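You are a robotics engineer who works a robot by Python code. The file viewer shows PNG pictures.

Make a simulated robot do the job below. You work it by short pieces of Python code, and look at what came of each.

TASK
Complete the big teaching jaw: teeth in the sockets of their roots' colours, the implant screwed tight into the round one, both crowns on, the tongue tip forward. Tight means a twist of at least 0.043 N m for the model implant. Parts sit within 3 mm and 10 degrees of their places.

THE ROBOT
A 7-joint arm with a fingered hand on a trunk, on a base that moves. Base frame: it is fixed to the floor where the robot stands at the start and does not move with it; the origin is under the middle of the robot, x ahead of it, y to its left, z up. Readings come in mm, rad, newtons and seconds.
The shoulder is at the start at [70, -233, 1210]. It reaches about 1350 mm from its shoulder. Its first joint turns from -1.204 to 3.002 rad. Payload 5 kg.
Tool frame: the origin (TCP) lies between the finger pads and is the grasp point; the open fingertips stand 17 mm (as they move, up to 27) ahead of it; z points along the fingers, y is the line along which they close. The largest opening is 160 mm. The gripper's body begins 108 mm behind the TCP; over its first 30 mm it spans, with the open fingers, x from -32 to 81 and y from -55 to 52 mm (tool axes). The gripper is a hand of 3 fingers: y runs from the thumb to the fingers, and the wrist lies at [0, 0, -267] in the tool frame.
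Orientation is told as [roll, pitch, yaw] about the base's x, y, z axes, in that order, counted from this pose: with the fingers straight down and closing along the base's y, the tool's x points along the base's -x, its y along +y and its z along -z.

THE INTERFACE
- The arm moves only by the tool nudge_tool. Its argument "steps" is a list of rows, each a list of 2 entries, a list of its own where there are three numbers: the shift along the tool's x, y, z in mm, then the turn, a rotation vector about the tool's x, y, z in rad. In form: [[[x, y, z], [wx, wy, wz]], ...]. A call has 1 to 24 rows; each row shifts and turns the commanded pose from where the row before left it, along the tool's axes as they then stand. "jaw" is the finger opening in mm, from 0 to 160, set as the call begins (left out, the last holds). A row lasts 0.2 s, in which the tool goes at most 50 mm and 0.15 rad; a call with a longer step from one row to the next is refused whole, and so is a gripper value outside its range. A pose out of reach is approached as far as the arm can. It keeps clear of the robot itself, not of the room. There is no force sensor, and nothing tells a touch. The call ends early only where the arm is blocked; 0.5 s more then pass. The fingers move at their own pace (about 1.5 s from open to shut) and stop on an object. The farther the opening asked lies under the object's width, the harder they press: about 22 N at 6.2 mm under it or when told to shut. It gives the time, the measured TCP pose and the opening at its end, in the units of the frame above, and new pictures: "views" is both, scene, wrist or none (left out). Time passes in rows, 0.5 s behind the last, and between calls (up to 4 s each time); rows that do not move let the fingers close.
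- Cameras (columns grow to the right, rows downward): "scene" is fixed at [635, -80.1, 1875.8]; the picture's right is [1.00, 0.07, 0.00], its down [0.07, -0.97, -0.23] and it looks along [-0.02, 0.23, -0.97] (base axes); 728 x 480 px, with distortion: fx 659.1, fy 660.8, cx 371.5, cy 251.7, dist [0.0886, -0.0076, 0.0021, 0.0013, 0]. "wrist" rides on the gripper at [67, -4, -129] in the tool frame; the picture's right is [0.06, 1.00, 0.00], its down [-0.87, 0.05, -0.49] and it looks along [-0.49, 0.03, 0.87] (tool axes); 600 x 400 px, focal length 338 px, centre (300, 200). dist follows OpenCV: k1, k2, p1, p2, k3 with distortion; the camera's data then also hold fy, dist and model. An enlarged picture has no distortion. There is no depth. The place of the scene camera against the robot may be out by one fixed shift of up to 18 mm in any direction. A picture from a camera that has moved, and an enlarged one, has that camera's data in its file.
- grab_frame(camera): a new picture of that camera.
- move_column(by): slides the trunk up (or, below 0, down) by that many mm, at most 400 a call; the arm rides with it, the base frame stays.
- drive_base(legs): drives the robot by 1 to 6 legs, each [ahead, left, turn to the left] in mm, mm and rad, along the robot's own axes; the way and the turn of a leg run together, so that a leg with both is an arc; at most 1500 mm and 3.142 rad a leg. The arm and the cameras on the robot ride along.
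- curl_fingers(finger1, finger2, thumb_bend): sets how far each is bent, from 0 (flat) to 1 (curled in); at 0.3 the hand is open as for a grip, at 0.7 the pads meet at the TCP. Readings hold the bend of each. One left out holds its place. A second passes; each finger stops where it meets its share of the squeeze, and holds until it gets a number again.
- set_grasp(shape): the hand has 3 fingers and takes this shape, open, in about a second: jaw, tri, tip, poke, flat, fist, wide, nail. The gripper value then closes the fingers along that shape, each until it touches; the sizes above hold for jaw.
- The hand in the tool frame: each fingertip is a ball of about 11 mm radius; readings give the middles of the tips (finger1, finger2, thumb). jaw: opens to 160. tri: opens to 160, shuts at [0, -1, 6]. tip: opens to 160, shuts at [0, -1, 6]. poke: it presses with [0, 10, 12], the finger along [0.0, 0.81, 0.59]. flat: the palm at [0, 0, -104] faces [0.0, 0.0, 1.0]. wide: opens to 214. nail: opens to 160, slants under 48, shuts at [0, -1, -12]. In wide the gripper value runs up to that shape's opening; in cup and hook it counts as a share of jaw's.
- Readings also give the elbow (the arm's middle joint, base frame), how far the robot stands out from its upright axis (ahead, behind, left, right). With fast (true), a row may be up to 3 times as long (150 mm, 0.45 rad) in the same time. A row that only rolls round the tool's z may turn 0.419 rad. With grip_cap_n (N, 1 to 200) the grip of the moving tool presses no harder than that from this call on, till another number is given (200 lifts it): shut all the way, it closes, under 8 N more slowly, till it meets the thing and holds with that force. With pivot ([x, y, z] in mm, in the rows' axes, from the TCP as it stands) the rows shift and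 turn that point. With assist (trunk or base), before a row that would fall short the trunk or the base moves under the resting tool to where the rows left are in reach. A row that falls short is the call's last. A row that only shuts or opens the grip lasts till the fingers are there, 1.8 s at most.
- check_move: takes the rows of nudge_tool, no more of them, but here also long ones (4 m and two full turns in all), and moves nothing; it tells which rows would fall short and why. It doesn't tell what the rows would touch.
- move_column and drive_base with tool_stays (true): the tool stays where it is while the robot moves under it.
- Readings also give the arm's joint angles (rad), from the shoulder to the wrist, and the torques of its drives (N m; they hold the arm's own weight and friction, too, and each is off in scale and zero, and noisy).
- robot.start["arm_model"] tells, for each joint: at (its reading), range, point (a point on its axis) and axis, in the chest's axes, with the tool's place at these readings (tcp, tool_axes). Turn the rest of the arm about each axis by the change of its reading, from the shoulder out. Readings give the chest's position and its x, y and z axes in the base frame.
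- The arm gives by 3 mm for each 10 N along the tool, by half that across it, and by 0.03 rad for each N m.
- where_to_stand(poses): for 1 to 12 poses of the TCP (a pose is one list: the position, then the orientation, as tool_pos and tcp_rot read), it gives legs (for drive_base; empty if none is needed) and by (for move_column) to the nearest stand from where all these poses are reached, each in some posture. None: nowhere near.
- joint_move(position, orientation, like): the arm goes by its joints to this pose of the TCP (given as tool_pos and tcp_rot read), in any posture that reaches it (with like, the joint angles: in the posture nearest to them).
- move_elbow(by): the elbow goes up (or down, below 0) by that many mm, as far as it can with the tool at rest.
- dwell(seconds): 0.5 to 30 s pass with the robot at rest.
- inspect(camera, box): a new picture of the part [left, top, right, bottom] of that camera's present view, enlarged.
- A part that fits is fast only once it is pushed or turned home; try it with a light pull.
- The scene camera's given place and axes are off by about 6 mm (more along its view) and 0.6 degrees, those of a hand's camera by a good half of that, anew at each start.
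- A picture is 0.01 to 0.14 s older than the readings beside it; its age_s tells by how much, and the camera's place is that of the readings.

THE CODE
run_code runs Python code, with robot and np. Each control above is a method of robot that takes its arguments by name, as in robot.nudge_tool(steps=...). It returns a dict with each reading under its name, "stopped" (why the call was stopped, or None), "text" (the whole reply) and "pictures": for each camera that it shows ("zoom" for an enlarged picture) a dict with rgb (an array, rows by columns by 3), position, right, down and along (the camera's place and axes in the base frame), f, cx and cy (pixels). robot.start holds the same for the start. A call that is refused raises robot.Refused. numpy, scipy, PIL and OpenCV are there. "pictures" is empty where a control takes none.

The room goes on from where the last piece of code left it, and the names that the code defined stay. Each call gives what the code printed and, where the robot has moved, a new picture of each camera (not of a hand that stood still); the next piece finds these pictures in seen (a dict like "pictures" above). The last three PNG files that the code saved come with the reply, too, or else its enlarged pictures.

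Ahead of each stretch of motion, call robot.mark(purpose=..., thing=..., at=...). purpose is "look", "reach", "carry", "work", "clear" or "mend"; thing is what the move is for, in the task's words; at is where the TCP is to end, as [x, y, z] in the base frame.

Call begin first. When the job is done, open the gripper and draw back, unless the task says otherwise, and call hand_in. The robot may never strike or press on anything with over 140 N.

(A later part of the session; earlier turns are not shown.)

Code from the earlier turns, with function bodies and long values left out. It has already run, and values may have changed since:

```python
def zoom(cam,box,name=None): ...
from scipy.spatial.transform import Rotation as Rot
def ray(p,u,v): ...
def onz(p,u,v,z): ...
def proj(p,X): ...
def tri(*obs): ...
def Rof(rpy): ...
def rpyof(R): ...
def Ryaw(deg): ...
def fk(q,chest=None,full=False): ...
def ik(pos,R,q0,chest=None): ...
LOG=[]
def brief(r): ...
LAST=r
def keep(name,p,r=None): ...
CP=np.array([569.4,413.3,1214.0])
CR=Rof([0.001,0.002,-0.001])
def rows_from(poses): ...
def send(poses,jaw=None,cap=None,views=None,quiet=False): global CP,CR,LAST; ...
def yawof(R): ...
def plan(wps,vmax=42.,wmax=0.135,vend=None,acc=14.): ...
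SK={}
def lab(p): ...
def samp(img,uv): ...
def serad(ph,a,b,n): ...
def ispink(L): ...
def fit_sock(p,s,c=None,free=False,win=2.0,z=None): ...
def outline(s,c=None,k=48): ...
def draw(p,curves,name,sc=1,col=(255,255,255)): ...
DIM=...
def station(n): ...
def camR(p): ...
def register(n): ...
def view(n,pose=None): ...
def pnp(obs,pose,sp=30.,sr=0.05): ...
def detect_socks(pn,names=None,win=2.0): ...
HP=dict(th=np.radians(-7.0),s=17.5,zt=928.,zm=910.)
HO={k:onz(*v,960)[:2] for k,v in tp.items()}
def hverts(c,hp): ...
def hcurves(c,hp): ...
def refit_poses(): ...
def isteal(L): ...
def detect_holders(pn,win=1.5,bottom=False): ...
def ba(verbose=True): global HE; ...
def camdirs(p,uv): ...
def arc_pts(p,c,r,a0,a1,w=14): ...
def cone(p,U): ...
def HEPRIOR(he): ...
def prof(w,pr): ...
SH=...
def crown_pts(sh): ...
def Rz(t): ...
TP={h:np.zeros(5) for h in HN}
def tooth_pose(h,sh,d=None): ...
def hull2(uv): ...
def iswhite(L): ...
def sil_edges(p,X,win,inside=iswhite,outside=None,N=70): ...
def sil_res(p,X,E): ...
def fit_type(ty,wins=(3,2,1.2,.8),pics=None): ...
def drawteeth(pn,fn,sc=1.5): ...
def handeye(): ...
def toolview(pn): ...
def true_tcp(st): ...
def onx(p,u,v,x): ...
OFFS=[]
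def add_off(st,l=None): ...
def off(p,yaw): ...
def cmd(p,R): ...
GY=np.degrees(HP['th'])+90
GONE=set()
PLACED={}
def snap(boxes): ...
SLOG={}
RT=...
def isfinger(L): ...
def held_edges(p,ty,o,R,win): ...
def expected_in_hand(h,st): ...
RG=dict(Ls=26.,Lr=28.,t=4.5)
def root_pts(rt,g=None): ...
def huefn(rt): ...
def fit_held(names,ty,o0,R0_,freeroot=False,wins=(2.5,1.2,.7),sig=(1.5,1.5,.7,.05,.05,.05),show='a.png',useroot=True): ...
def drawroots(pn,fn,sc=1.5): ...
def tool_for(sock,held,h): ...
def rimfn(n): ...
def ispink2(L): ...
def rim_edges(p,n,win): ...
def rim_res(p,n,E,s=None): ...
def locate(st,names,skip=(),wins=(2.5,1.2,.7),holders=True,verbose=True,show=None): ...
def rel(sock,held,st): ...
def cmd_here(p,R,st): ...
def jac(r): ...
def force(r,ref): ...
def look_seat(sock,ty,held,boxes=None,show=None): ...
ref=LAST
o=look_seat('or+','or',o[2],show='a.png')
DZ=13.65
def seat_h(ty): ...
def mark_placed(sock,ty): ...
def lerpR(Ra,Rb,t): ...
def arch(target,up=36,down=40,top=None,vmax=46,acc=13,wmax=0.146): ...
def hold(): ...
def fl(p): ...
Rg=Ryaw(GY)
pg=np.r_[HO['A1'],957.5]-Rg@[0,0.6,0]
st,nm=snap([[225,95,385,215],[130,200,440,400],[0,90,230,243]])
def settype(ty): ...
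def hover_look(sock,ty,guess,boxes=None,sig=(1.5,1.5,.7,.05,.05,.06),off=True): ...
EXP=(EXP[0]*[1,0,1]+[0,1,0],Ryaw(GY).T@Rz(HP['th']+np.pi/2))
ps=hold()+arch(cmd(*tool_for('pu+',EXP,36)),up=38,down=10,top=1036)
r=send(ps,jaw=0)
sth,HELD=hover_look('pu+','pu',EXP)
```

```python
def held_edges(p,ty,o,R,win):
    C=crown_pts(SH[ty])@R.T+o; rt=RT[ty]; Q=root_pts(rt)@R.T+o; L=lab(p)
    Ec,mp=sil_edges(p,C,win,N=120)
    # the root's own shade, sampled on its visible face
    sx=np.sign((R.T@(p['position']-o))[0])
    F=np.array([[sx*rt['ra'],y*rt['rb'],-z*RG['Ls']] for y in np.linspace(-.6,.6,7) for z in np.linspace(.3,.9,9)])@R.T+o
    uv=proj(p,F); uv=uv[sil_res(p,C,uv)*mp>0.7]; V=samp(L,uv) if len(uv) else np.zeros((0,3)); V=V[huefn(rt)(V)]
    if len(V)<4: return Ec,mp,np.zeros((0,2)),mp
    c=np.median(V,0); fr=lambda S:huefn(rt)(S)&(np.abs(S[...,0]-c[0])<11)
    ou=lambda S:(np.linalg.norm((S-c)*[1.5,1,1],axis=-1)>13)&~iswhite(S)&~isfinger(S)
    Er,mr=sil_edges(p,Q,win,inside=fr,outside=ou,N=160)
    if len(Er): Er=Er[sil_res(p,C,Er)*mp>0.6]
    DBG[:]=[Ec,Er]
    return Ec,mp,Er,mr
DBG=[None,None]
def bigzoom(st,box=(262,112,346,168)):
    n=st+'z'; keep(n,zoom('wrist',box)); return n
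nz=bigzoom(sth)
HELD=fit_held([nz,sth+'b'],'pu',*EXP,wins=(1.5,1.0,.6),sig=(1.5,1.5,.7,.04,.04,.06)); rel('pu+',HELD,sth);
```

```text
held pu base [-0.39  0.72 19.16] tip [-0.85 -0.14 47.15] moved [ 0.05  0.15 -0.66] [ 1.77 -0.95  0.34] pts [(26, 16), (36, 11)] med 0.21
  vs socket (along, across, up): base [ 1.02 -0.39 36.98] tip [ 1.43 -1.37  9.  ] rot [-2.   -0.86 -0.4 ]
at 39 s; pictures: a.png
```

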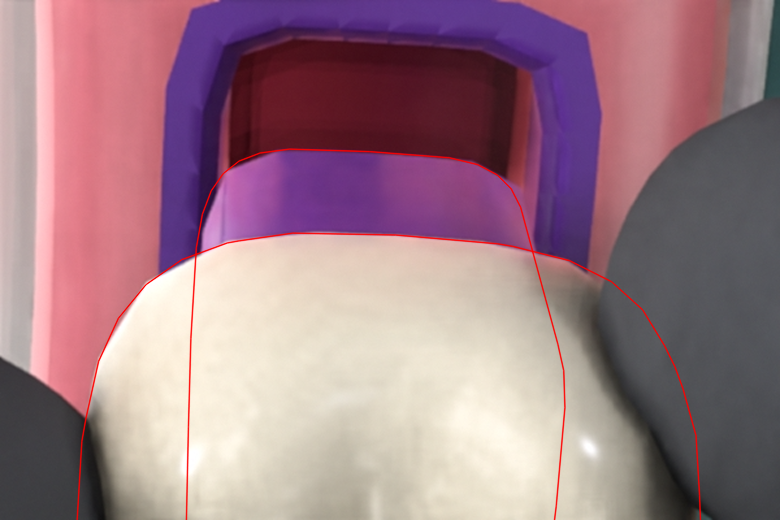

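```python
def insert(sock,ty,held,sth,press=1.3,h1=29,extra=None,boxes=None):
    global ref
    ref=LAST
    a1=cmd_here(*tool_for(sock,held,h1),sth); a2=cmd_here(*tool_for(sock,held,seat_h(ty)-press),sth)
    r=send(plan([a1,a2],vmax=9,acc=3.5)); print('force',force(r,ref),r['fingertips'],'seat at',round(seat_h(ty),2))
    return look_seat(sock,ty,held,boxes=boxes,show='a.png')
o=insert('pu+','pu',HELD,sth)
```

```text
t 40.5 n 7 cmd [803.57 355.41 967.61] err [0.13 0.69 2.39] rot err [ 0.05 -0.26  0.02] w 21.4 stop None
force [ 1.42 -0.2   0.81] [[15.0, 20.4, 5.5], [-14.9, 20.8, 5.8], [-0.3, -21.1, 3.8]] seat at -1.15
held pu base [-0.43  0.73 19.44] tip [-0.82 -0.06 47.42] moved [-0.07 -0.04  0.27] [-0.19  0.11  1.78] pts [(22, 0)] med 0.45
  TCP [804.43 357.   970.42] true-cmd [0.86 1.59 2.81]
  vs socket (along, across, up): base [-0.43  0.08 -1.83] tip [ -0.33   0.2  -29.83] rot [ 0.25 -0.2  -1.76]
at 41 s; pictures: scene, wrist, a.png
```

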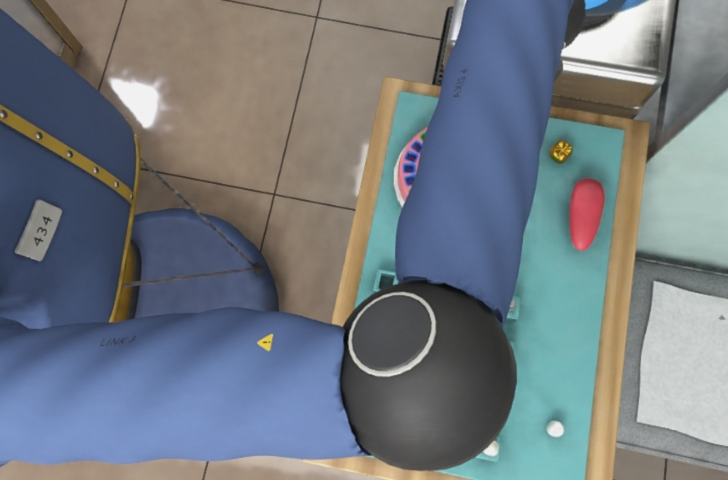

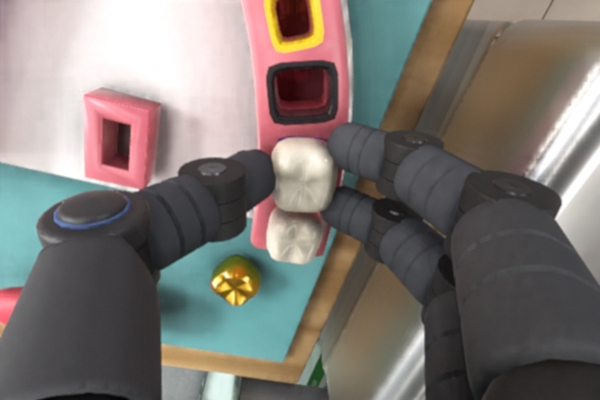

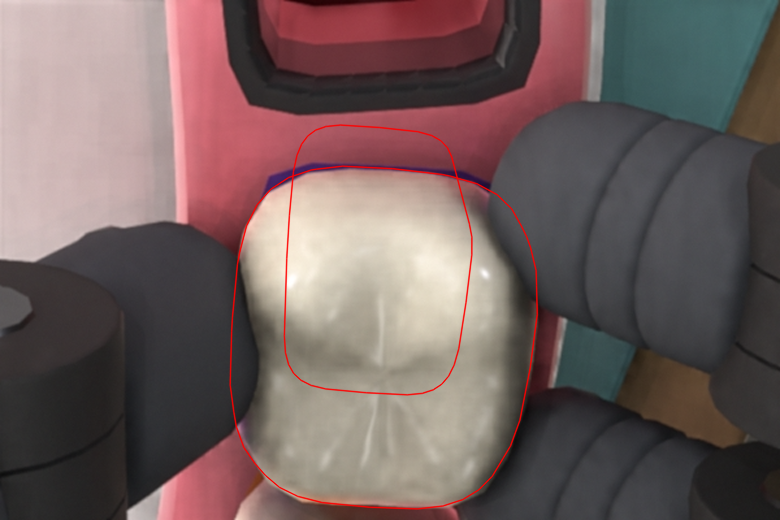

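```python
mark_placed('pu+','pu')
def curl(**kw):
    global LAST
    r=robot.curl_fingers(**kw); LAST=r; LOG.append(dict(cp=CP.copy(),cr=CR.copy(),r={k:v for k,v in r.items() if k!='pictures'}))
    print('t',r['t'],'bend',r['bend'],'tips',r['fingertips'],'w',r['width'],r['stopped']); return r
def alpha(b): return np.degrees(np.arcsin(15.2/(2*b+22.5-3.5)))
def grasp2(c,th,b,z):
    """true tool pose for a thumb and finger2 pinch across a part at c whose long-arch axis points at th (deg)"""
    R=Ryaw(th+alpha(b)); return np.r_[c[:2],z]-R@[-7.6,-0.5,0],R
def grab_look(h,boxes=None):
    st,nm=snap(boxes or [[215,105,385,235],[130,215,440,400],[0,0,300,200],[250,0,450,130]])
    p,R=locate(st,nm); add_off(st); E=expected_in_hand(h,st); print('in hand',E[0],'yaw',np.degrees(np.arctan2(E[1][0,1],E[1][1,1])).round(1))
    drawteeth(nm[0],'a.png',1); return st,E
robot.mark(purpose='clear',thing='purple-rooted tooth',at=fl(CP))
r=curl(finger1=0.54,finger2=0.61,thumb_bend=0.615)
g=grasp2(HO['C1'],GY,11.4,957.6)
robot.mark(purpose='reach',thing='yellow-rooted tooth',at=fl(g[0]))
ps=arch(cmd(*g)); print(len(ps)); r=send(ps); print(r['bend'],r['fingertips'])
stg,EXP=grab_look('C1')
```

```text
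t 41.6 bend [0.54, 0.61, 0.61] tips [[15.6, 42.4, 6.2], [-14.1, 29.7, 5.3], [0.0, -29.9, 4.7]] w 58.9 None
17
t 45.6 n 17 cmd [639.85 -34.03 955.92] err [-0.25 -0.37  0.58] rot err [ 0.1   0.09 -0.17] w 58.8 stop None
[0.54, 0.61, 0.61] [[15.6, 42.4, 6.2], [-14.1, 29.7, 5.3], [0.0, -29.9, 4.7]]
W22 rims [] hold 68 teeth 6 med 0.26 vs reading [0.99 0.71 0.94] [ 0.11 -0.12 -0.06] 
   TCP [639.83 -33.14 958.11] [ -0.08  -0.24 103.96] true-cmd [-0.02  0.89  2.19] [ 0.25 -0.01 -0.15]
in hand [-8.41 -0.11 19.46] yaw -21.2
at 46 s; pictures: scene, wrist, a.png
```

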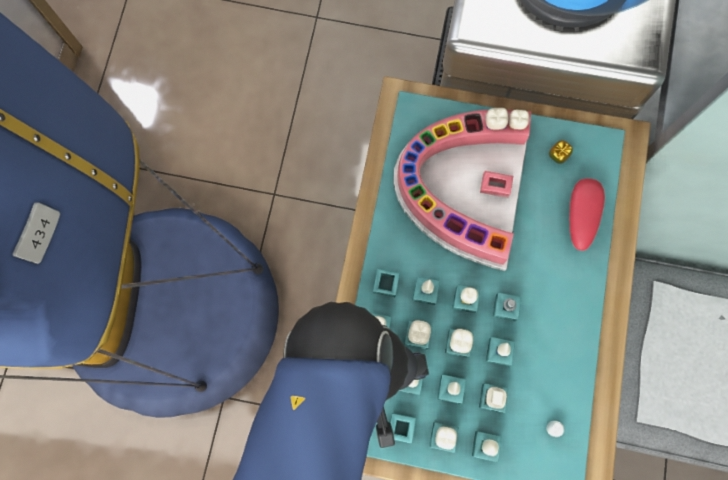

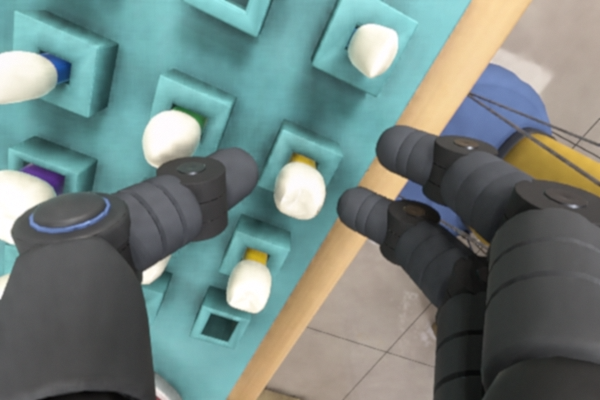

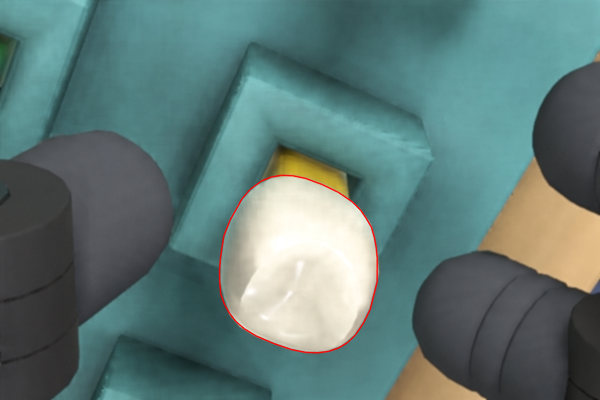

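```python
r=curl(finger2=0.70,thumb_bend=0.70)
st,nm=snap([[215,105,385,235],[130,215,440,400],[0,0,300,200],[250,0,450,130]])
p,R=locate(st,nm,skip=['C1']); settype('y'); E=expected_in_hand('C1',st); print(E[0])
H=fit_held([nm[0]],'y',*E,useroot=False,sig=(1.5,1.5,.5,.03,.03,.1))
```

```text
t 46.9 bend [0.54, 0.63, 0.7] tips [[15.6, 42.4, 6.2], [-15.0, 21.7, 10.4], [0.1, -13.4, 6.2]] w 42.6 None
W23 rims [] hold 63 teeth 4 med 0.25 vs reading [-1.75 -0.43  1.06] [-0.01 -0.12  0.07] 
   TCP [641.38 -32.52 958.8 ] [ -0.12  -0.21 103.97] true-cmd [1.52 1.51 2.88] [ 0.23 -0.06 -0.14]
[-8.19  1.56 20.15]
held y base [-8.4   3.67 20.48] tip [-8.07  2.67 48.46] moved [-0.33  2.65  0.35] [2.2  0.37 5.45] pts [(71, 5)] med 0.23
at 47 s; pictures: scene, wrist, a.png
```

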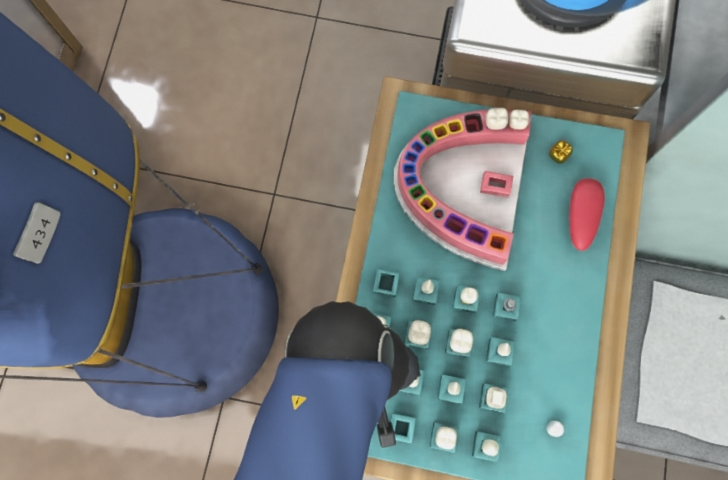

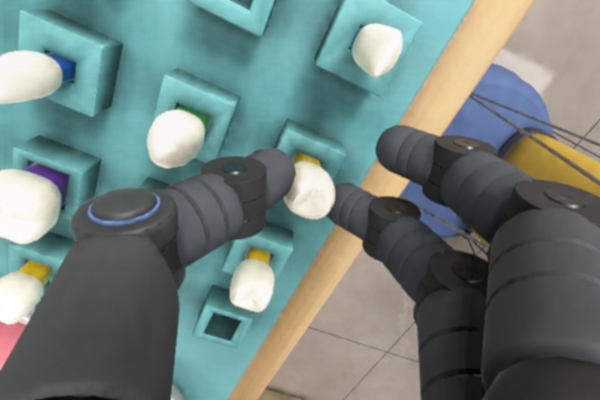

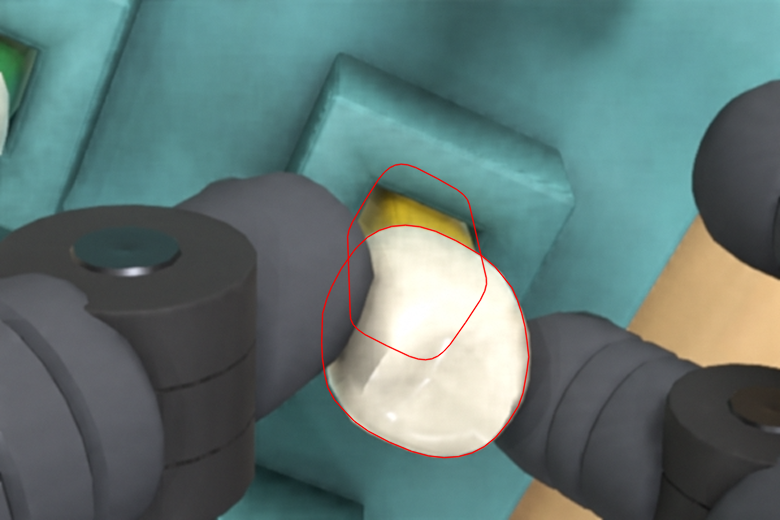

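```python
robot.mark(purpose='mend',thing='yellow-rooted tooth',at=fl(g[0]))
r=curl(finger2=0.70,thumb_bend=0.668); print(r['joint torques'],LOG[-2]['r']['joint torques'],LOG[-3]['r']['joint torques'])
st,nm=snap([[215,105,385,235],[130,215,440,400],[0,0,300,200],[250,0,450,130]])
p,R=locate(st,nm,skip=['C1']); settype('y'); E=expected_in_hand('C1',st); print(E[0])
H=fit_held([nm[0]],'y',*E,useroot=False,sig=(1.5,1.5,.5,.03,.03,.1))
```

```text
t 48.2 bend [0.54, 0.68, 0.67] tips [[15.6, 42.4, 6.2], [-14.9, 13.9, 6.8], [-0.5, -23.3, 7.5]] w 51.9 None
[32.1, -10.94, 11.12, -3.91, 0.12, -1.04, -0.43] [31.53, -10.42, 10.03, -1.03, 0.03, 0.87, -0.46] [32.66, -10.97, 11.12, -3.29, 0.2, -0.63, -0.51]
W24 rims [] hold 67 teeth 4 med 0.31 vs reading [ 0.24 -0.12  0.97] [ 0.12 -0.11 -0.05] 
   TCP [639.2  -32.91 958.65] [ -0.04  -0.24 104.06] true-cmd [-0.66  1.12  2.73] [ 0.24  0.02 -0.05]
[-8.03 -0.69 20.  ]
held y base [-8.83 -3.2  19.59] tip [-8.25  0.95 47.28] moved [-1.03 -4.57 -0.25] [-8.47  1.    0.67] pts [(75, 0)] med 0.22
at 48 s; pictures: scene, wrist, a.png
```

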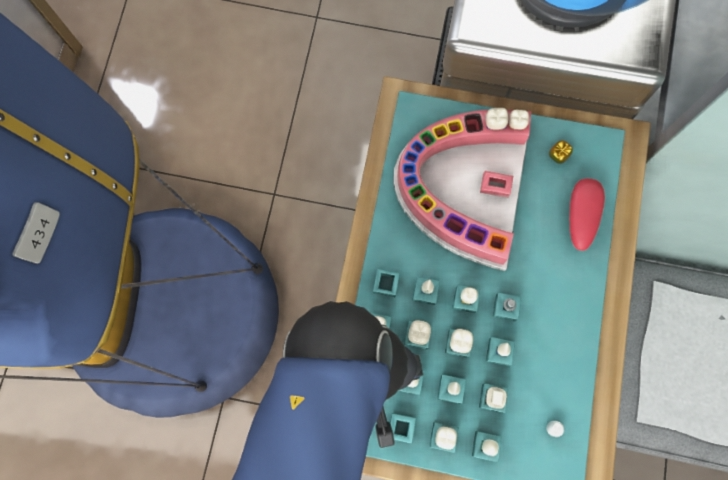

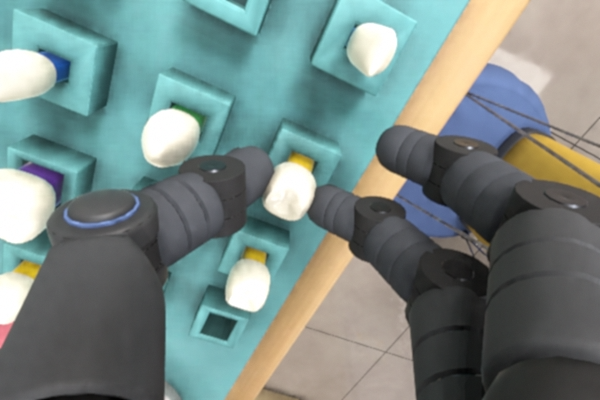

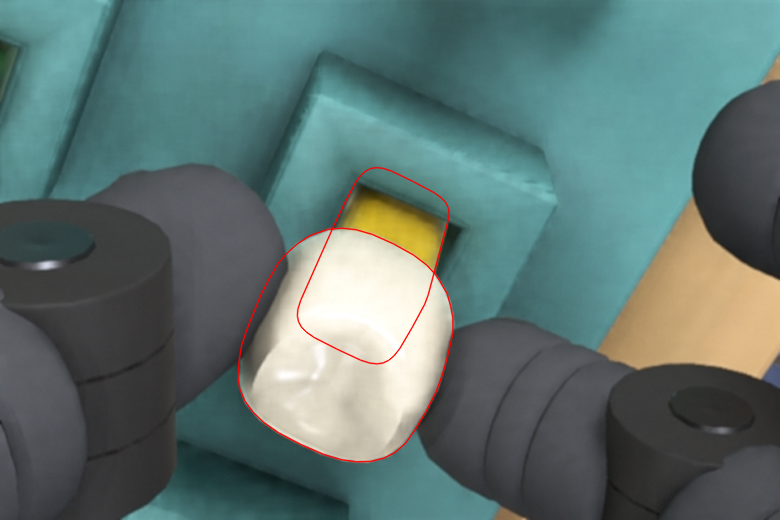

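```python
def pinch_look(h,ty):
    st,nm=snap([[215,105,385,235],[130,215,440,400],[0,0,300,200],[250,0,450,130]])
    p,R=locate(st,nm,skip=[h],verbose=False); settype(ty); E=expected_in_hand(h,st); print('holder axis in hand',E[0])
    return fit_held([nm[0]],ty,*E,useroot=False,sig=(1.5,1.5,.5,.04,.04,.1),wins=(4,2,1.2,.7))
r=curl(finger2=0.625,thumb_bend=0.63); H=pinch_look('C1','y')
r=curl(finger2=0.672,thumb_bend=0.68); print(r['joint torques']); H=pinch_look('C1','y')
```

```text
t 49.3 bend [0.54, 0.62, 0.62] tips [[15.6, 42.4, 6.2], [-14.8, 28.1, 7.0], [-0.2, -26.3, 4.9]] w 55.5 None
holder axis in hand [-8.2  -0.02 19.54]
held y base [-9.14  0.01 19.53] tip [-7.93  1.51 47.46] moved [-1.48 -0.69  0.02] [-3.02  2.25 -0.52] pts [(109, 2)] med 0.21
t 50.5 bend [0.54, 0.65, 0.68] tips [[15.6, 42.4, 6.2], [-14.3, 19.1, 6.6], [0.6, -17.3, 6.0]] w 46.0 None
[32.18, -12.03, 10.71, -3.01, 0.11, -0.63, -0.45]
holder axis in hand [-8.2   0.03 19.87]
held y base [-9.08  0.59 19.91] tip [-7.92  1.25 47.88] moved [-1.39  0.26  0.05] [-1.2   2.16  2.75] pts [(69, 9)] med 0.2
at 51 s; pictures: scene, wrist, a.png
```

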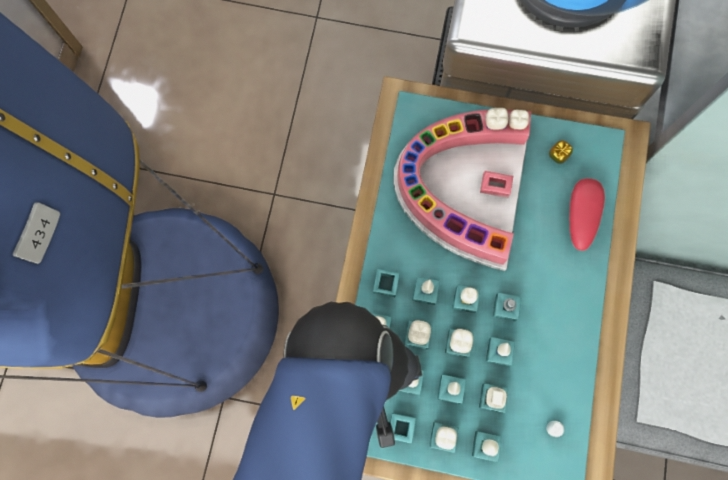

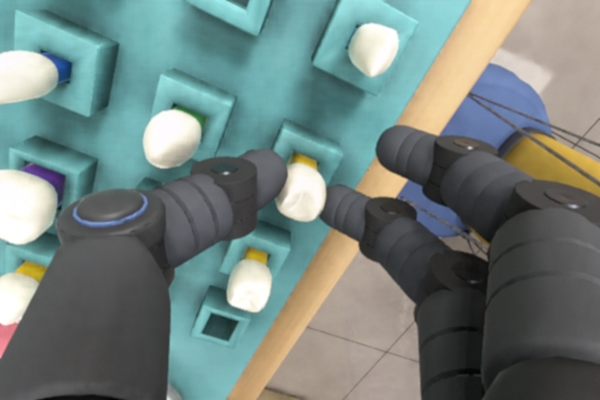

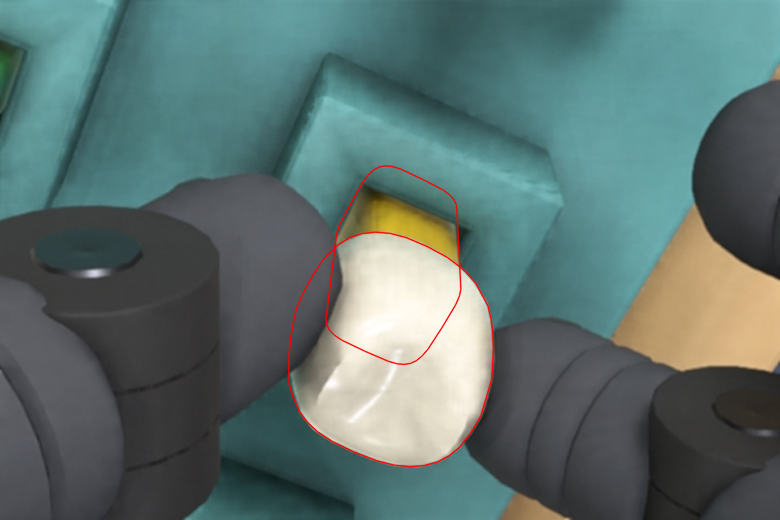

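```python
robot.mark(purpose='carry',thing='yellow-rooted tooth',at=fl(tool_for('y2',H,seat_h('y'))[0]))
r=send(plan([(CP+[0,0,17],CR)],vmax=10,acc=5)); print(r['bend'],r['fingertips'])
GONE.add('C1')
st,nm=snap([[235,115,365,235]]); H1=fit_held([nm[0]],'y',*H,useroot=True,sig=(1.5,1.5,.7,.04,.04,.1))
```

```text
t 51.6 n 4 cmd [639.85 -34.03 972.92] err [-1.55  1.03  0.88] rot err [ 0.1   0.09 -0.12] w 45.1 stop None
[0.54, 0.65, 0.68] [[15.6, 42.4, 6.2], [-14.8, 20.3, 6.5], [0.0, -16.5, 6.1]]
held y base [-8.86  0.95 19.34] tip [-7.8   0.75 47.32] moved [ 0.27  0.79 -0.56] [ 1.8  -0.22  0.77] pts [(72, 20)] med 0.22
at 52 s; pictures: scene, wrist, a.png
```

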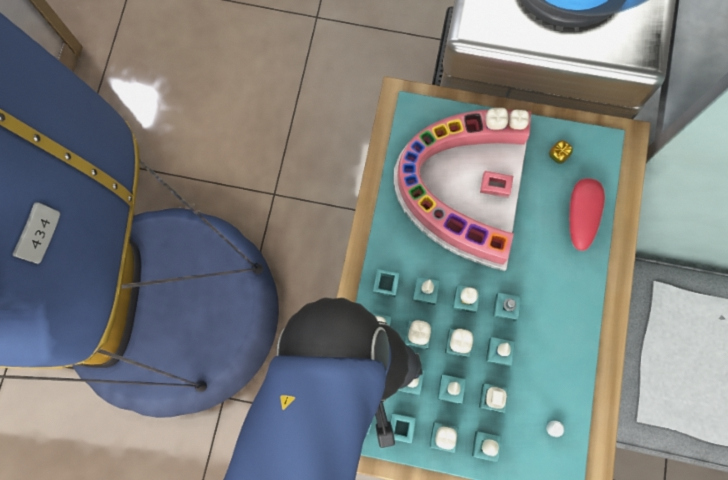

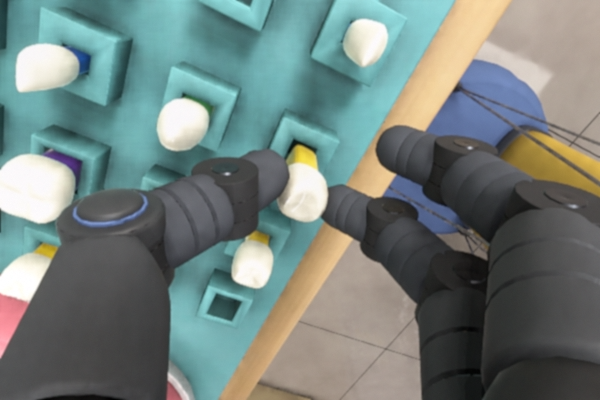

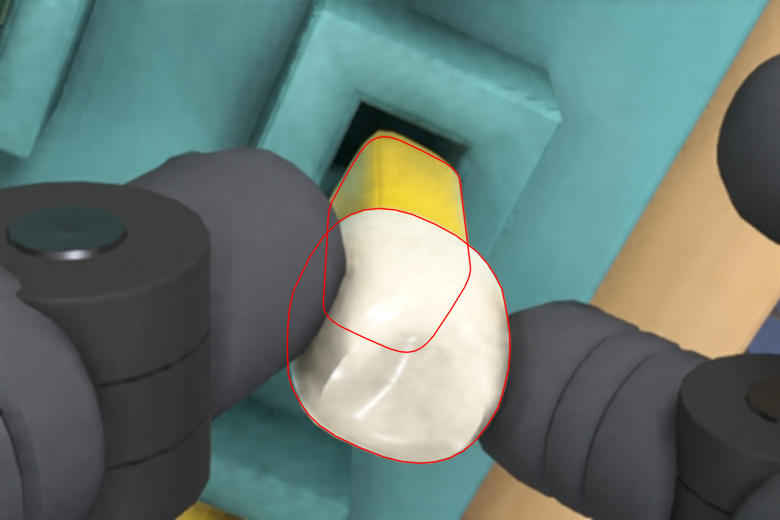

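```python
def upright(H):
    y=H[1][:,1].copy(); y[2]=0; y/=np.linalg.norm(y); z=np.array([0,0,-1.]); return H[0],np.c_[np.cross(y,z),y,z]
ps=arch(cmd(*tool_for('y2',H1,36)),up=22,down=10,top=1036); print(len(ps))
r=send(ps); print(r['bend'],r['fingertips'])
def hover_look(sock,ty,guess,boxes=None,sig=(1.5,1.5,.7,.05,.05,.08),off=True,wins=(2,1.2,.6)):
    settype(ty); st,nm=snap(boxes or [[185,0,425,170],[240,115,360,235],[150,200,420,400],[262,122,346,190]])
    p,R=locate(st,[nm[0],nm[2]],holders=False,show='b.png')
    if off: add_off(st)
    H=fit_held([nm[1],nm[3]],ty,*guess,sig=sig,wins=wins); rel(sock,H,st); return st,H
sth,HELD=hover_look('y2','y',H1)
```

```text
13
t 54.6 n 13 cmd [ 736.48  336.65 1006.08] err [-0.98  0.15 -1.68] rot err [-0.11  0.2  -0.17] w 45.3 stop None
[0.54, 0.65, 0.68] [[15.6, 42.4, 6.2], [-14.8, 20.3, 6.5], [0.0, -16.5, 6.1]]
W28 rims [('y2', 21), ('y1', 45), ('g+', 56), ('b1', 57), ('b2', 18), ('blk', 8)] hold 0 teeth 2 med 0.15 vs reading [ 0.91 -0.27  0.93] [-0.02 -0.16 -0.01] 
   TCP [ 735.34  338.4  1005.85] [ 0.33 -2.08 44.26] true-cmd [-1.15  1.76 -0.23] [-0.04  0.01 -0.09]
held y base [-8.98  0.88 20.03] tip [-7.13  0.3  47.97] moved [-0.49  0.15  0.7 ] [0.95 1.58 3.29] pts [(54, 38), (35, 38)] med 0.23
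  vs socket (along, across, up): base [-1.77  0.86 33.31] tip [-2.35  0.13  5.33] rot [-1.53  1.15 -3.36]
at 55 s; pictures: scene, wrist, b.png, a.png
```

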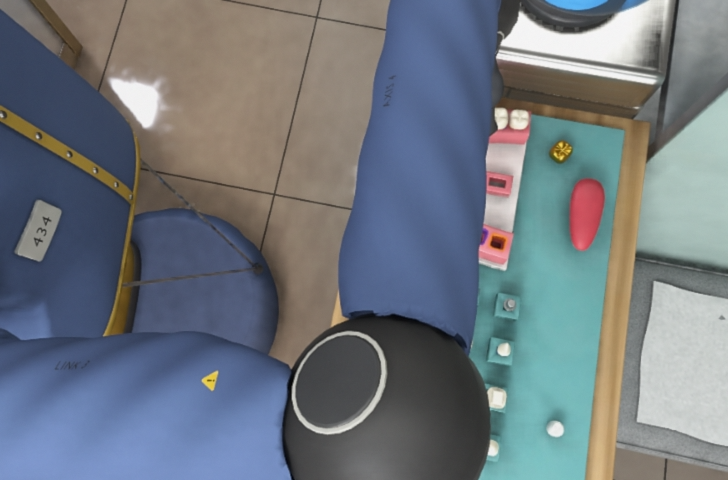

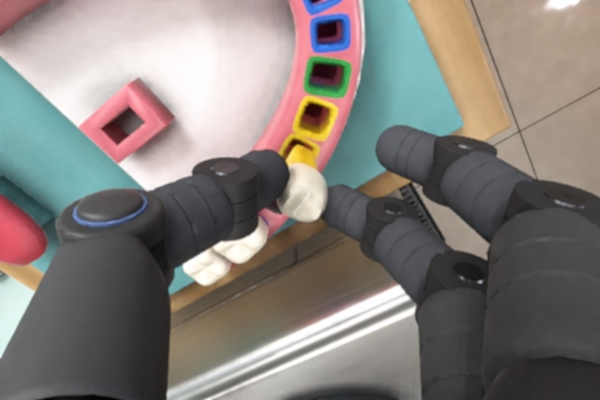

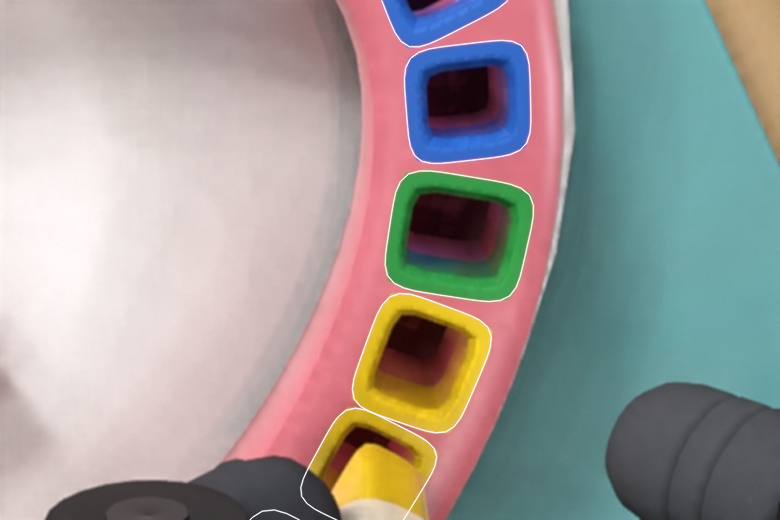

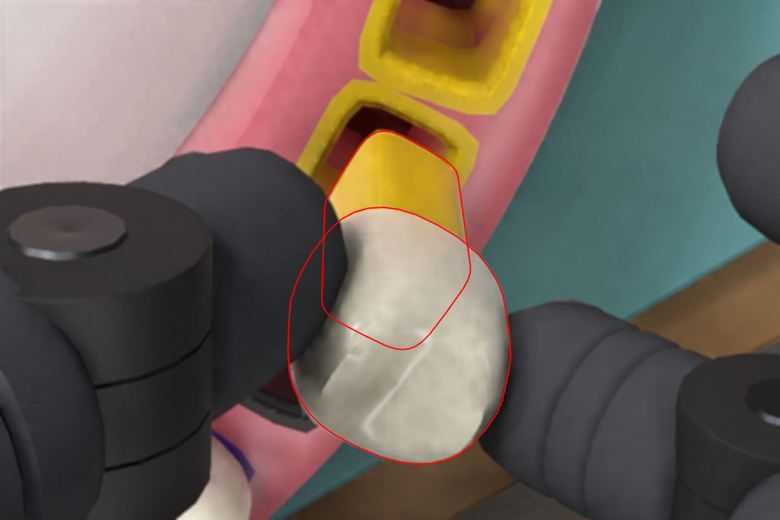

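```python
def meanpose(A,B): return (A[0]+B[0])/2,Rot.from_matrix([A[1],B[1]]).mean().as_matrix()
HELD=meanpose(HELD,H1)
o=insert('y2','y',HELD,sth,h1=30,boxes=[[185,0,425,170],[240,115,360,235]])
```

```text
t 56.3 n 7 cmd [738.64 335.94 970.44] err [-1.84  0.96  1.16] rot err [ 0.12  0.16 -0.24] w 45.3 stop None
force [ 0.49 -0.17  0.27] [[15.6, 42.4, 6.2], [-14.8, 20.3, 6.5], [0.0, -16.5, 6.1]] seat at -0.52
held y base [-8.99  0.96 19.69] tip [-7.58  0.86 47.65] moved [-0.06 -0.12  0.  ] [-0.71 -0.06 -2.01] pts [(34, 19)] med 0.14
  TCP [738.09 337.57 972.46] true-cmd [-0.56  1.62  2.01]
  vs socket (along, across, up): base [ 0.57 -0.24  0.44] tip [  0.45   0.13 -27.56] rot [0.75 0.24 1.77]
at 56 s; pictures: scene, wrist, a.png
```

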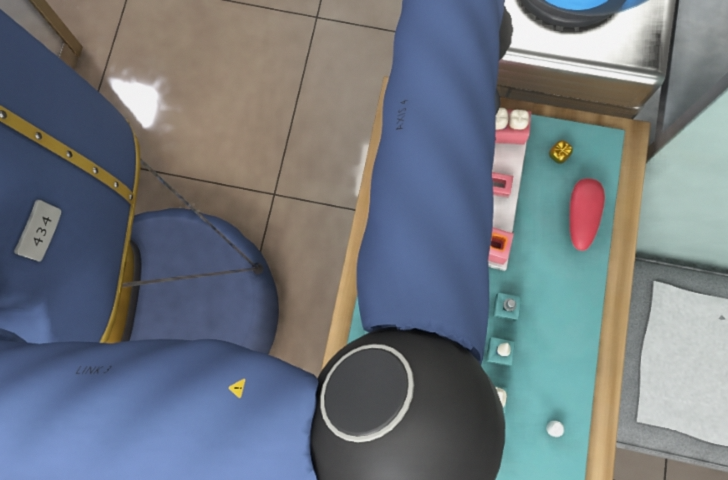

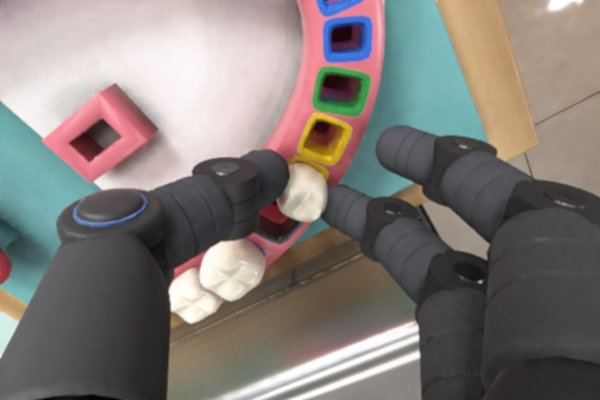

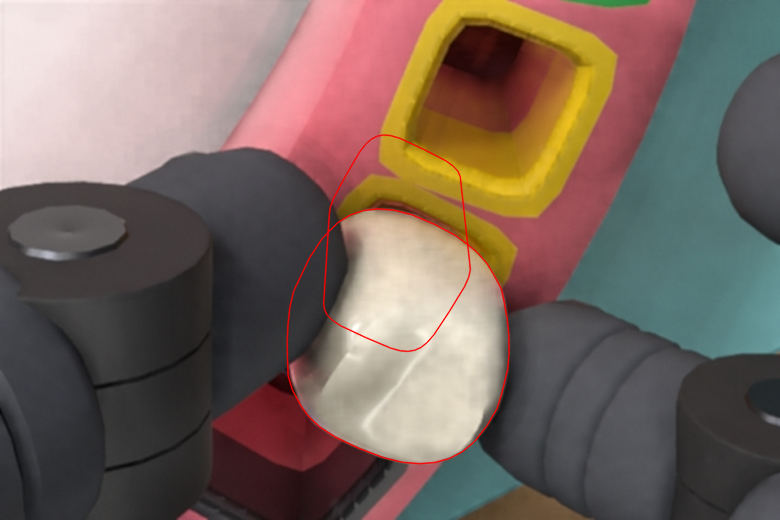

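```python
def settle_look(sock,ty,held,show='b.png'):
    st,nm=snap([[185,0,425,170],[240,115,360,235],[150,200,420,400]])
    p,R=locate(st,[nm[0],nm[2]],holders=False,verbose=False); settype(ty)
    s=SK[sock]; E=(R.T@(s['c']+[0,0,seat_h(ty)]-p),R.T@Rz(s['th']))
    H=fit_held([nm[1]],ty,*E,sig=(.5,.5,2,.02,.02,.05),wins=(2,1.2,.7),useroot=False,show=show); print('settled; seat at',round(seat_h(ty),2)); return rel(sock,H,st)
robot.mark(purpose='clear',thing='yellow-rooted tooth',at=fl(CP))
r=curl(finger2=0.615,thumb_bend=0.635); b=settle_look('y2','y',HELD); mark_placed('y2','y')
assert b[0][2]<1.5
g=grasp2(HO['B1'],GY,11.4,957.4)
robot.mark(purpose='reach',thing='yellow-rooted tooth',at=fl(g[0]))
ps=arch(cmd(*g)); print(len(ps)); r=send(ps); print(r['bend'],r['fingertips'])
stg,EXP=grab_look('B1')
```

```text
t 57.5 bend [0.54, 0.61, 0.63] tips [[15.6, 42.4, 6.2], [-15.0, 28.0, 6.3], [0.4, -27.2, 4.7]] w 55.1 None
held y base [-8.89  1.1  20.96] tip [-7.62  0.84 48.93] moved [-0.26 -0.46  0.21] [-0.56 -0.4  -4.26] pts [(75, 19)] med 0.24
settled; seat at -0.52
  vs socket (along, across, up): base [ 0.47 -0.12 -0.71] tip [  0.59   0.13 -28.71] rot [ 0.5  -0.27  4.28]
13
t 60.6 n 13 cmd [648.41  31.68 955.39] err [-1.51 -0.28  1.11] rot err [ 0.11  0.13 -0.2 ] w 55.0 stop None
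[0.54, 0.61, 0.63] [[15.6, 42.4, 6.2], [-15.0, 28.0, 6.3], [0.4, -27.2, 4.7]]
W31 rims [] hold 55 teeth 3 med 0.28 vs reading [-0.09  0.56  1.17] [ 0.05 -0.07  0.  ] 
   TCP [646.54  33.11 957.54] [  0.26   0.04 103.97] true-cmd [-1.87  1.43  2.15] [ 0.12  0.17 -0.28]
in hand [-7.09 -1.78 18.84] yaw -21.2
at 61 s; pictures: scene, wrist, b.png, a.png
```

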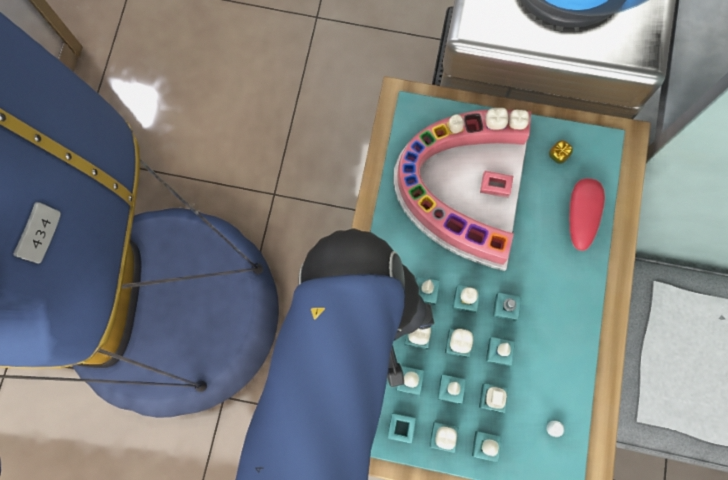

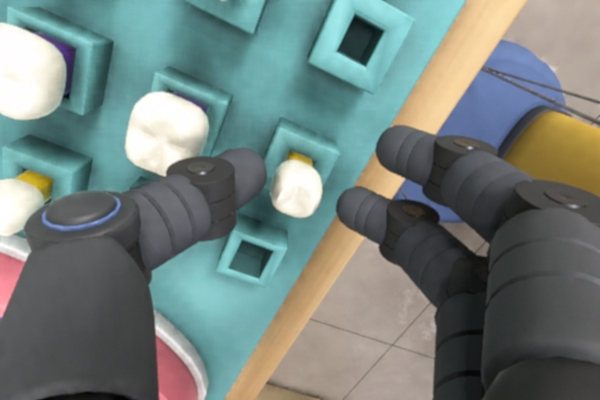

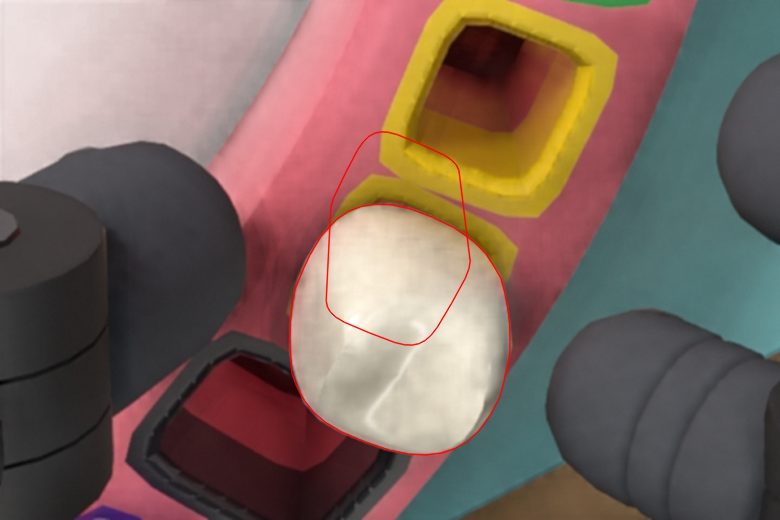

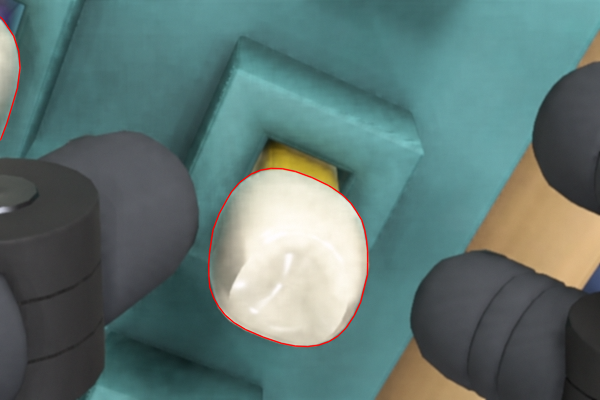

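```python
def pinch(yc,b,more=0.):
    D=2*b+16.5; e=np.sqrt(D*D-15**2); yt=yc-e/2+0.5; yf=yt+e
    return curl(finger2=round(0.66+(18.2-(yf-3.8-more))/197,3),thumb_bend=round(0.68+(yt+17)/197,3))
r=pinch(EXP[0][1],11.4); H=pinch_look('B1','y')
```

```text
t 61.9 bend [0.54, 0.68, 0.66] tips [[15.6, 42.4, 6.2], [-15.1, 14.9, 7.1], [-0.5, -21.8, 4.6]] w 50.7 None
holder axis in hand [-7.31 -1.63 18.6 ]
held y base [-7.9  -2.65 18.76] tip [-7.78 -0.95 46.71] moved [-0.63 -1.86  0.19] [-3.81  0.36  4.05] pts [(69, 0)] med 0.21
at 62 s; pictures: scene, wrist, a.png
```

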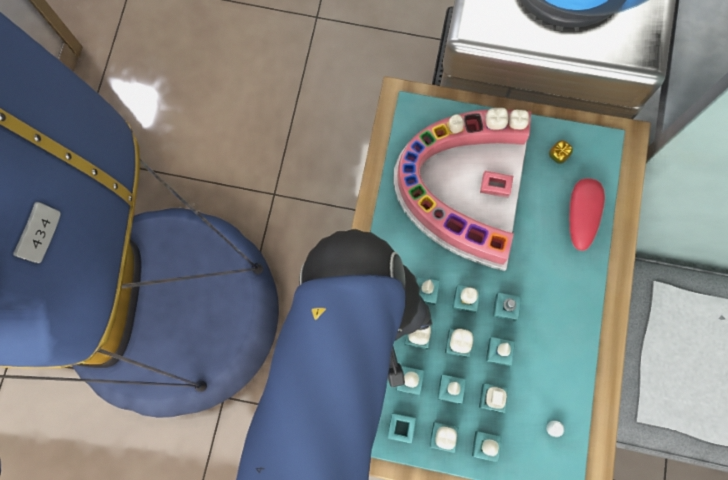

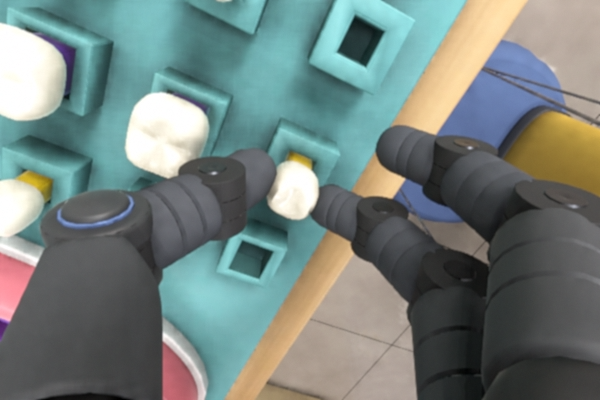

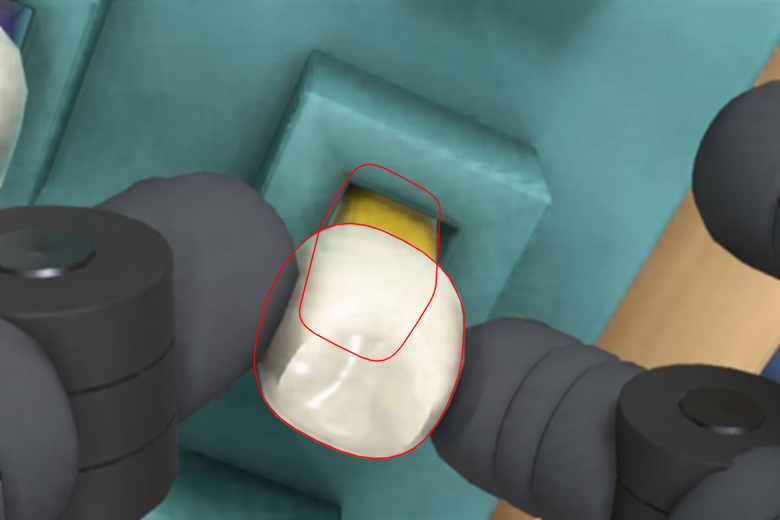

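```python
GONE.add('B1')
def carry(sock,ty,H,thing,up=38,top=1036,h=37):
    robot.mark(purpose='carry',thing=thing,at=fl(tool_for(sock,H,seat_h(ty))[0]))
    ps=arch(cmd(*tool_for(sock,H,h)),up=up,down=10,top=top); r=send(ps); print(r['bend'],r['fingertips']); return r
r=carry('y1','y',H,'yellow-rooted tooth')
sth,HELD=hover_look('y1','y',H)
```

```text
t 64.7 n 12 cmd [ 715.56  330.57 1008.56] err [-0.76  0.03  2.64] rot err [-0.08  0.16  0.27] w 49.6 stop None
[0.54, 0.67, 0.65] [[15.6, 42.4, 6.2], [-14.5, 16.4, 6.2], [-0.2, -19.3, 5.0]]
W33 rims [('y1', 38), ('g+', 55), ('b1', 56), ('b2', 53), ('b3', 27), ('blk', 17)] hold 0 teeth 2 med 0.11 vs reading [1.48 0.3  0.44] [ 0.   -0.16 -0.04] 
   TCP [ 715.26  331.08 1010.38] [-3.5  -0.21 53.33] true-cmd [-0.3   0.52  1.83] [-0.07  0.    0.14]
held y base [-7.97 -1.83 18.12] tip [-7.99 -1.5  46.12] moved [-0.06  1.44 -0.63] [ 2.8  -0.16  3.07] pts [(63, 38), (37, 37)] med 0.32
  vs socket (along, across, up): base [-0.18 -0.63 39.59] tip [ 0.52 -1.83 11.63] rot [-2.41 -1.5  -2.84]
at 65 s; pictures: scene, wrist, b.png, a.png
```

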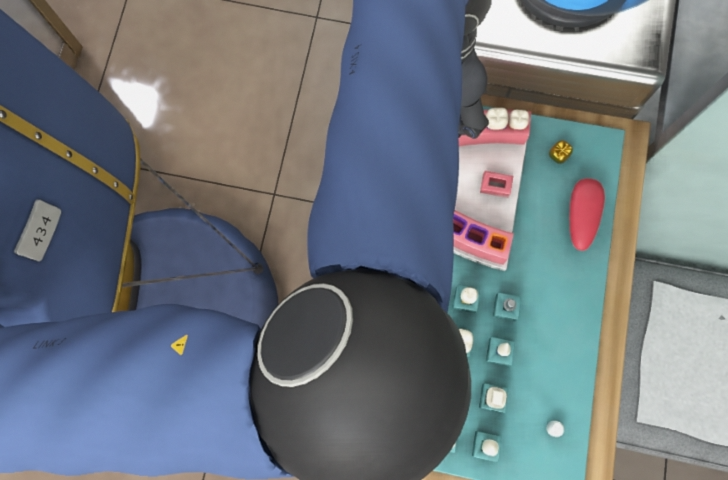

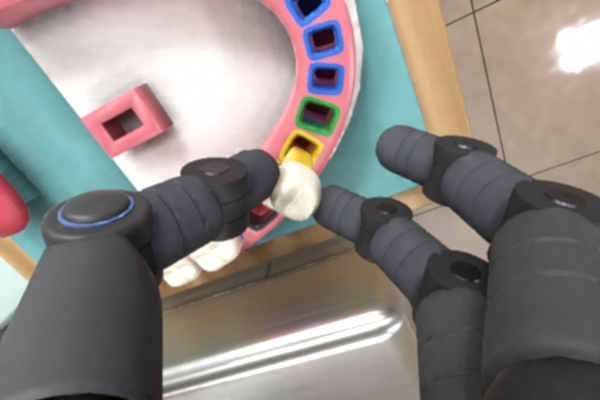

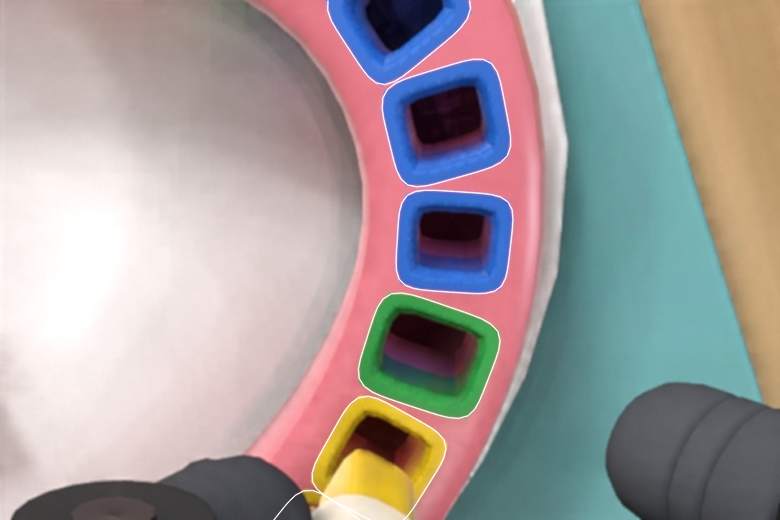

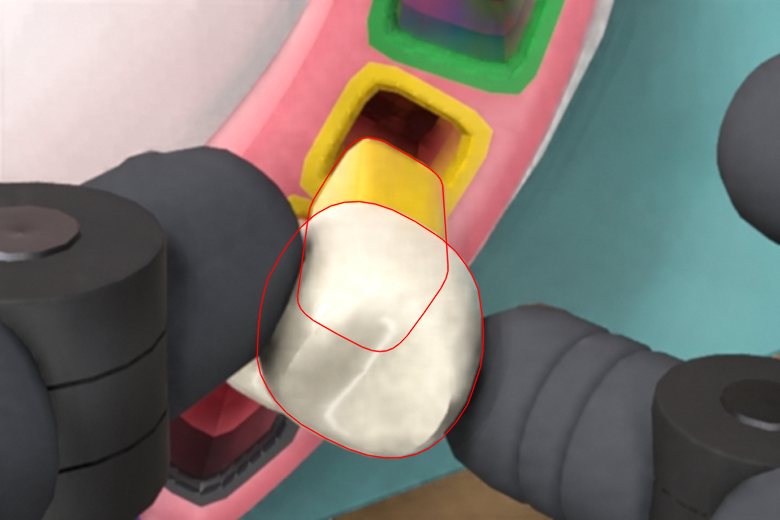

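```python
def yawfix(H,deg): return H[0],Rot.from_rotvec([0,0,np.radians(deg)]).as_matrix()@H[1]
def insert(sock,ty,held,sth,press=0.8,h1=30,boxes=None):
    global ref
    ref=LAST; dz=(true_tcp(sth)[0]-SLOG[sth]['cp'])[2]
    a1=cmd_here(*tool_for(sock,held,h1),sth); a2=cmd_here(*tool_for(sock,held,seat_h(ty)-press+dz-2.0),sth)
    r=send(plan([a1,a2],vmax=9,acc=3.5)); print('force',force(r,ref),r['fingertips'],'seat at',round(seat_h(ty),2))
    return look_seat(sock,ty,held,boxes=boxes or [[185,0,425,170],[240,115,360,235],[150,200,420,400]],show='a.png')
HELD=yawfix(HELD,-3)
o=insert('y1','y',HELD,sth)
```

```text
t 66.8 n 8 cmd [716.16 330.76 967.63] err [-1.66  1.04  2.97] rot err [ 0.02 -0.16 -0.15] w 51.1 stop None
force [-0.23 -0.13  3.65] [[15.6, 42.4, 6.2], [-14.7, 16.0, 7.1], [-0.4, -22.1, 5.8]] seat at -0.52
held y base [-7.29 -2.7  18.26] tip [-7.03 -1.73 46.24] moved [ 0.57 -1.14  0.14] [-1.31  0.5  -0.93] pts [(54, 14)] med 0.26
  TCP [716.21 332.25 971.67] true-cmd [0.05 1.5  4.04]
  vs socket (along, across, up): base [ 0.62 -0.43  0.64] tip [  0.27   0.03 -27.35] rot [0.94 0.72 0.57]
at 67 s; pictures: scene, wrist, a.png
```

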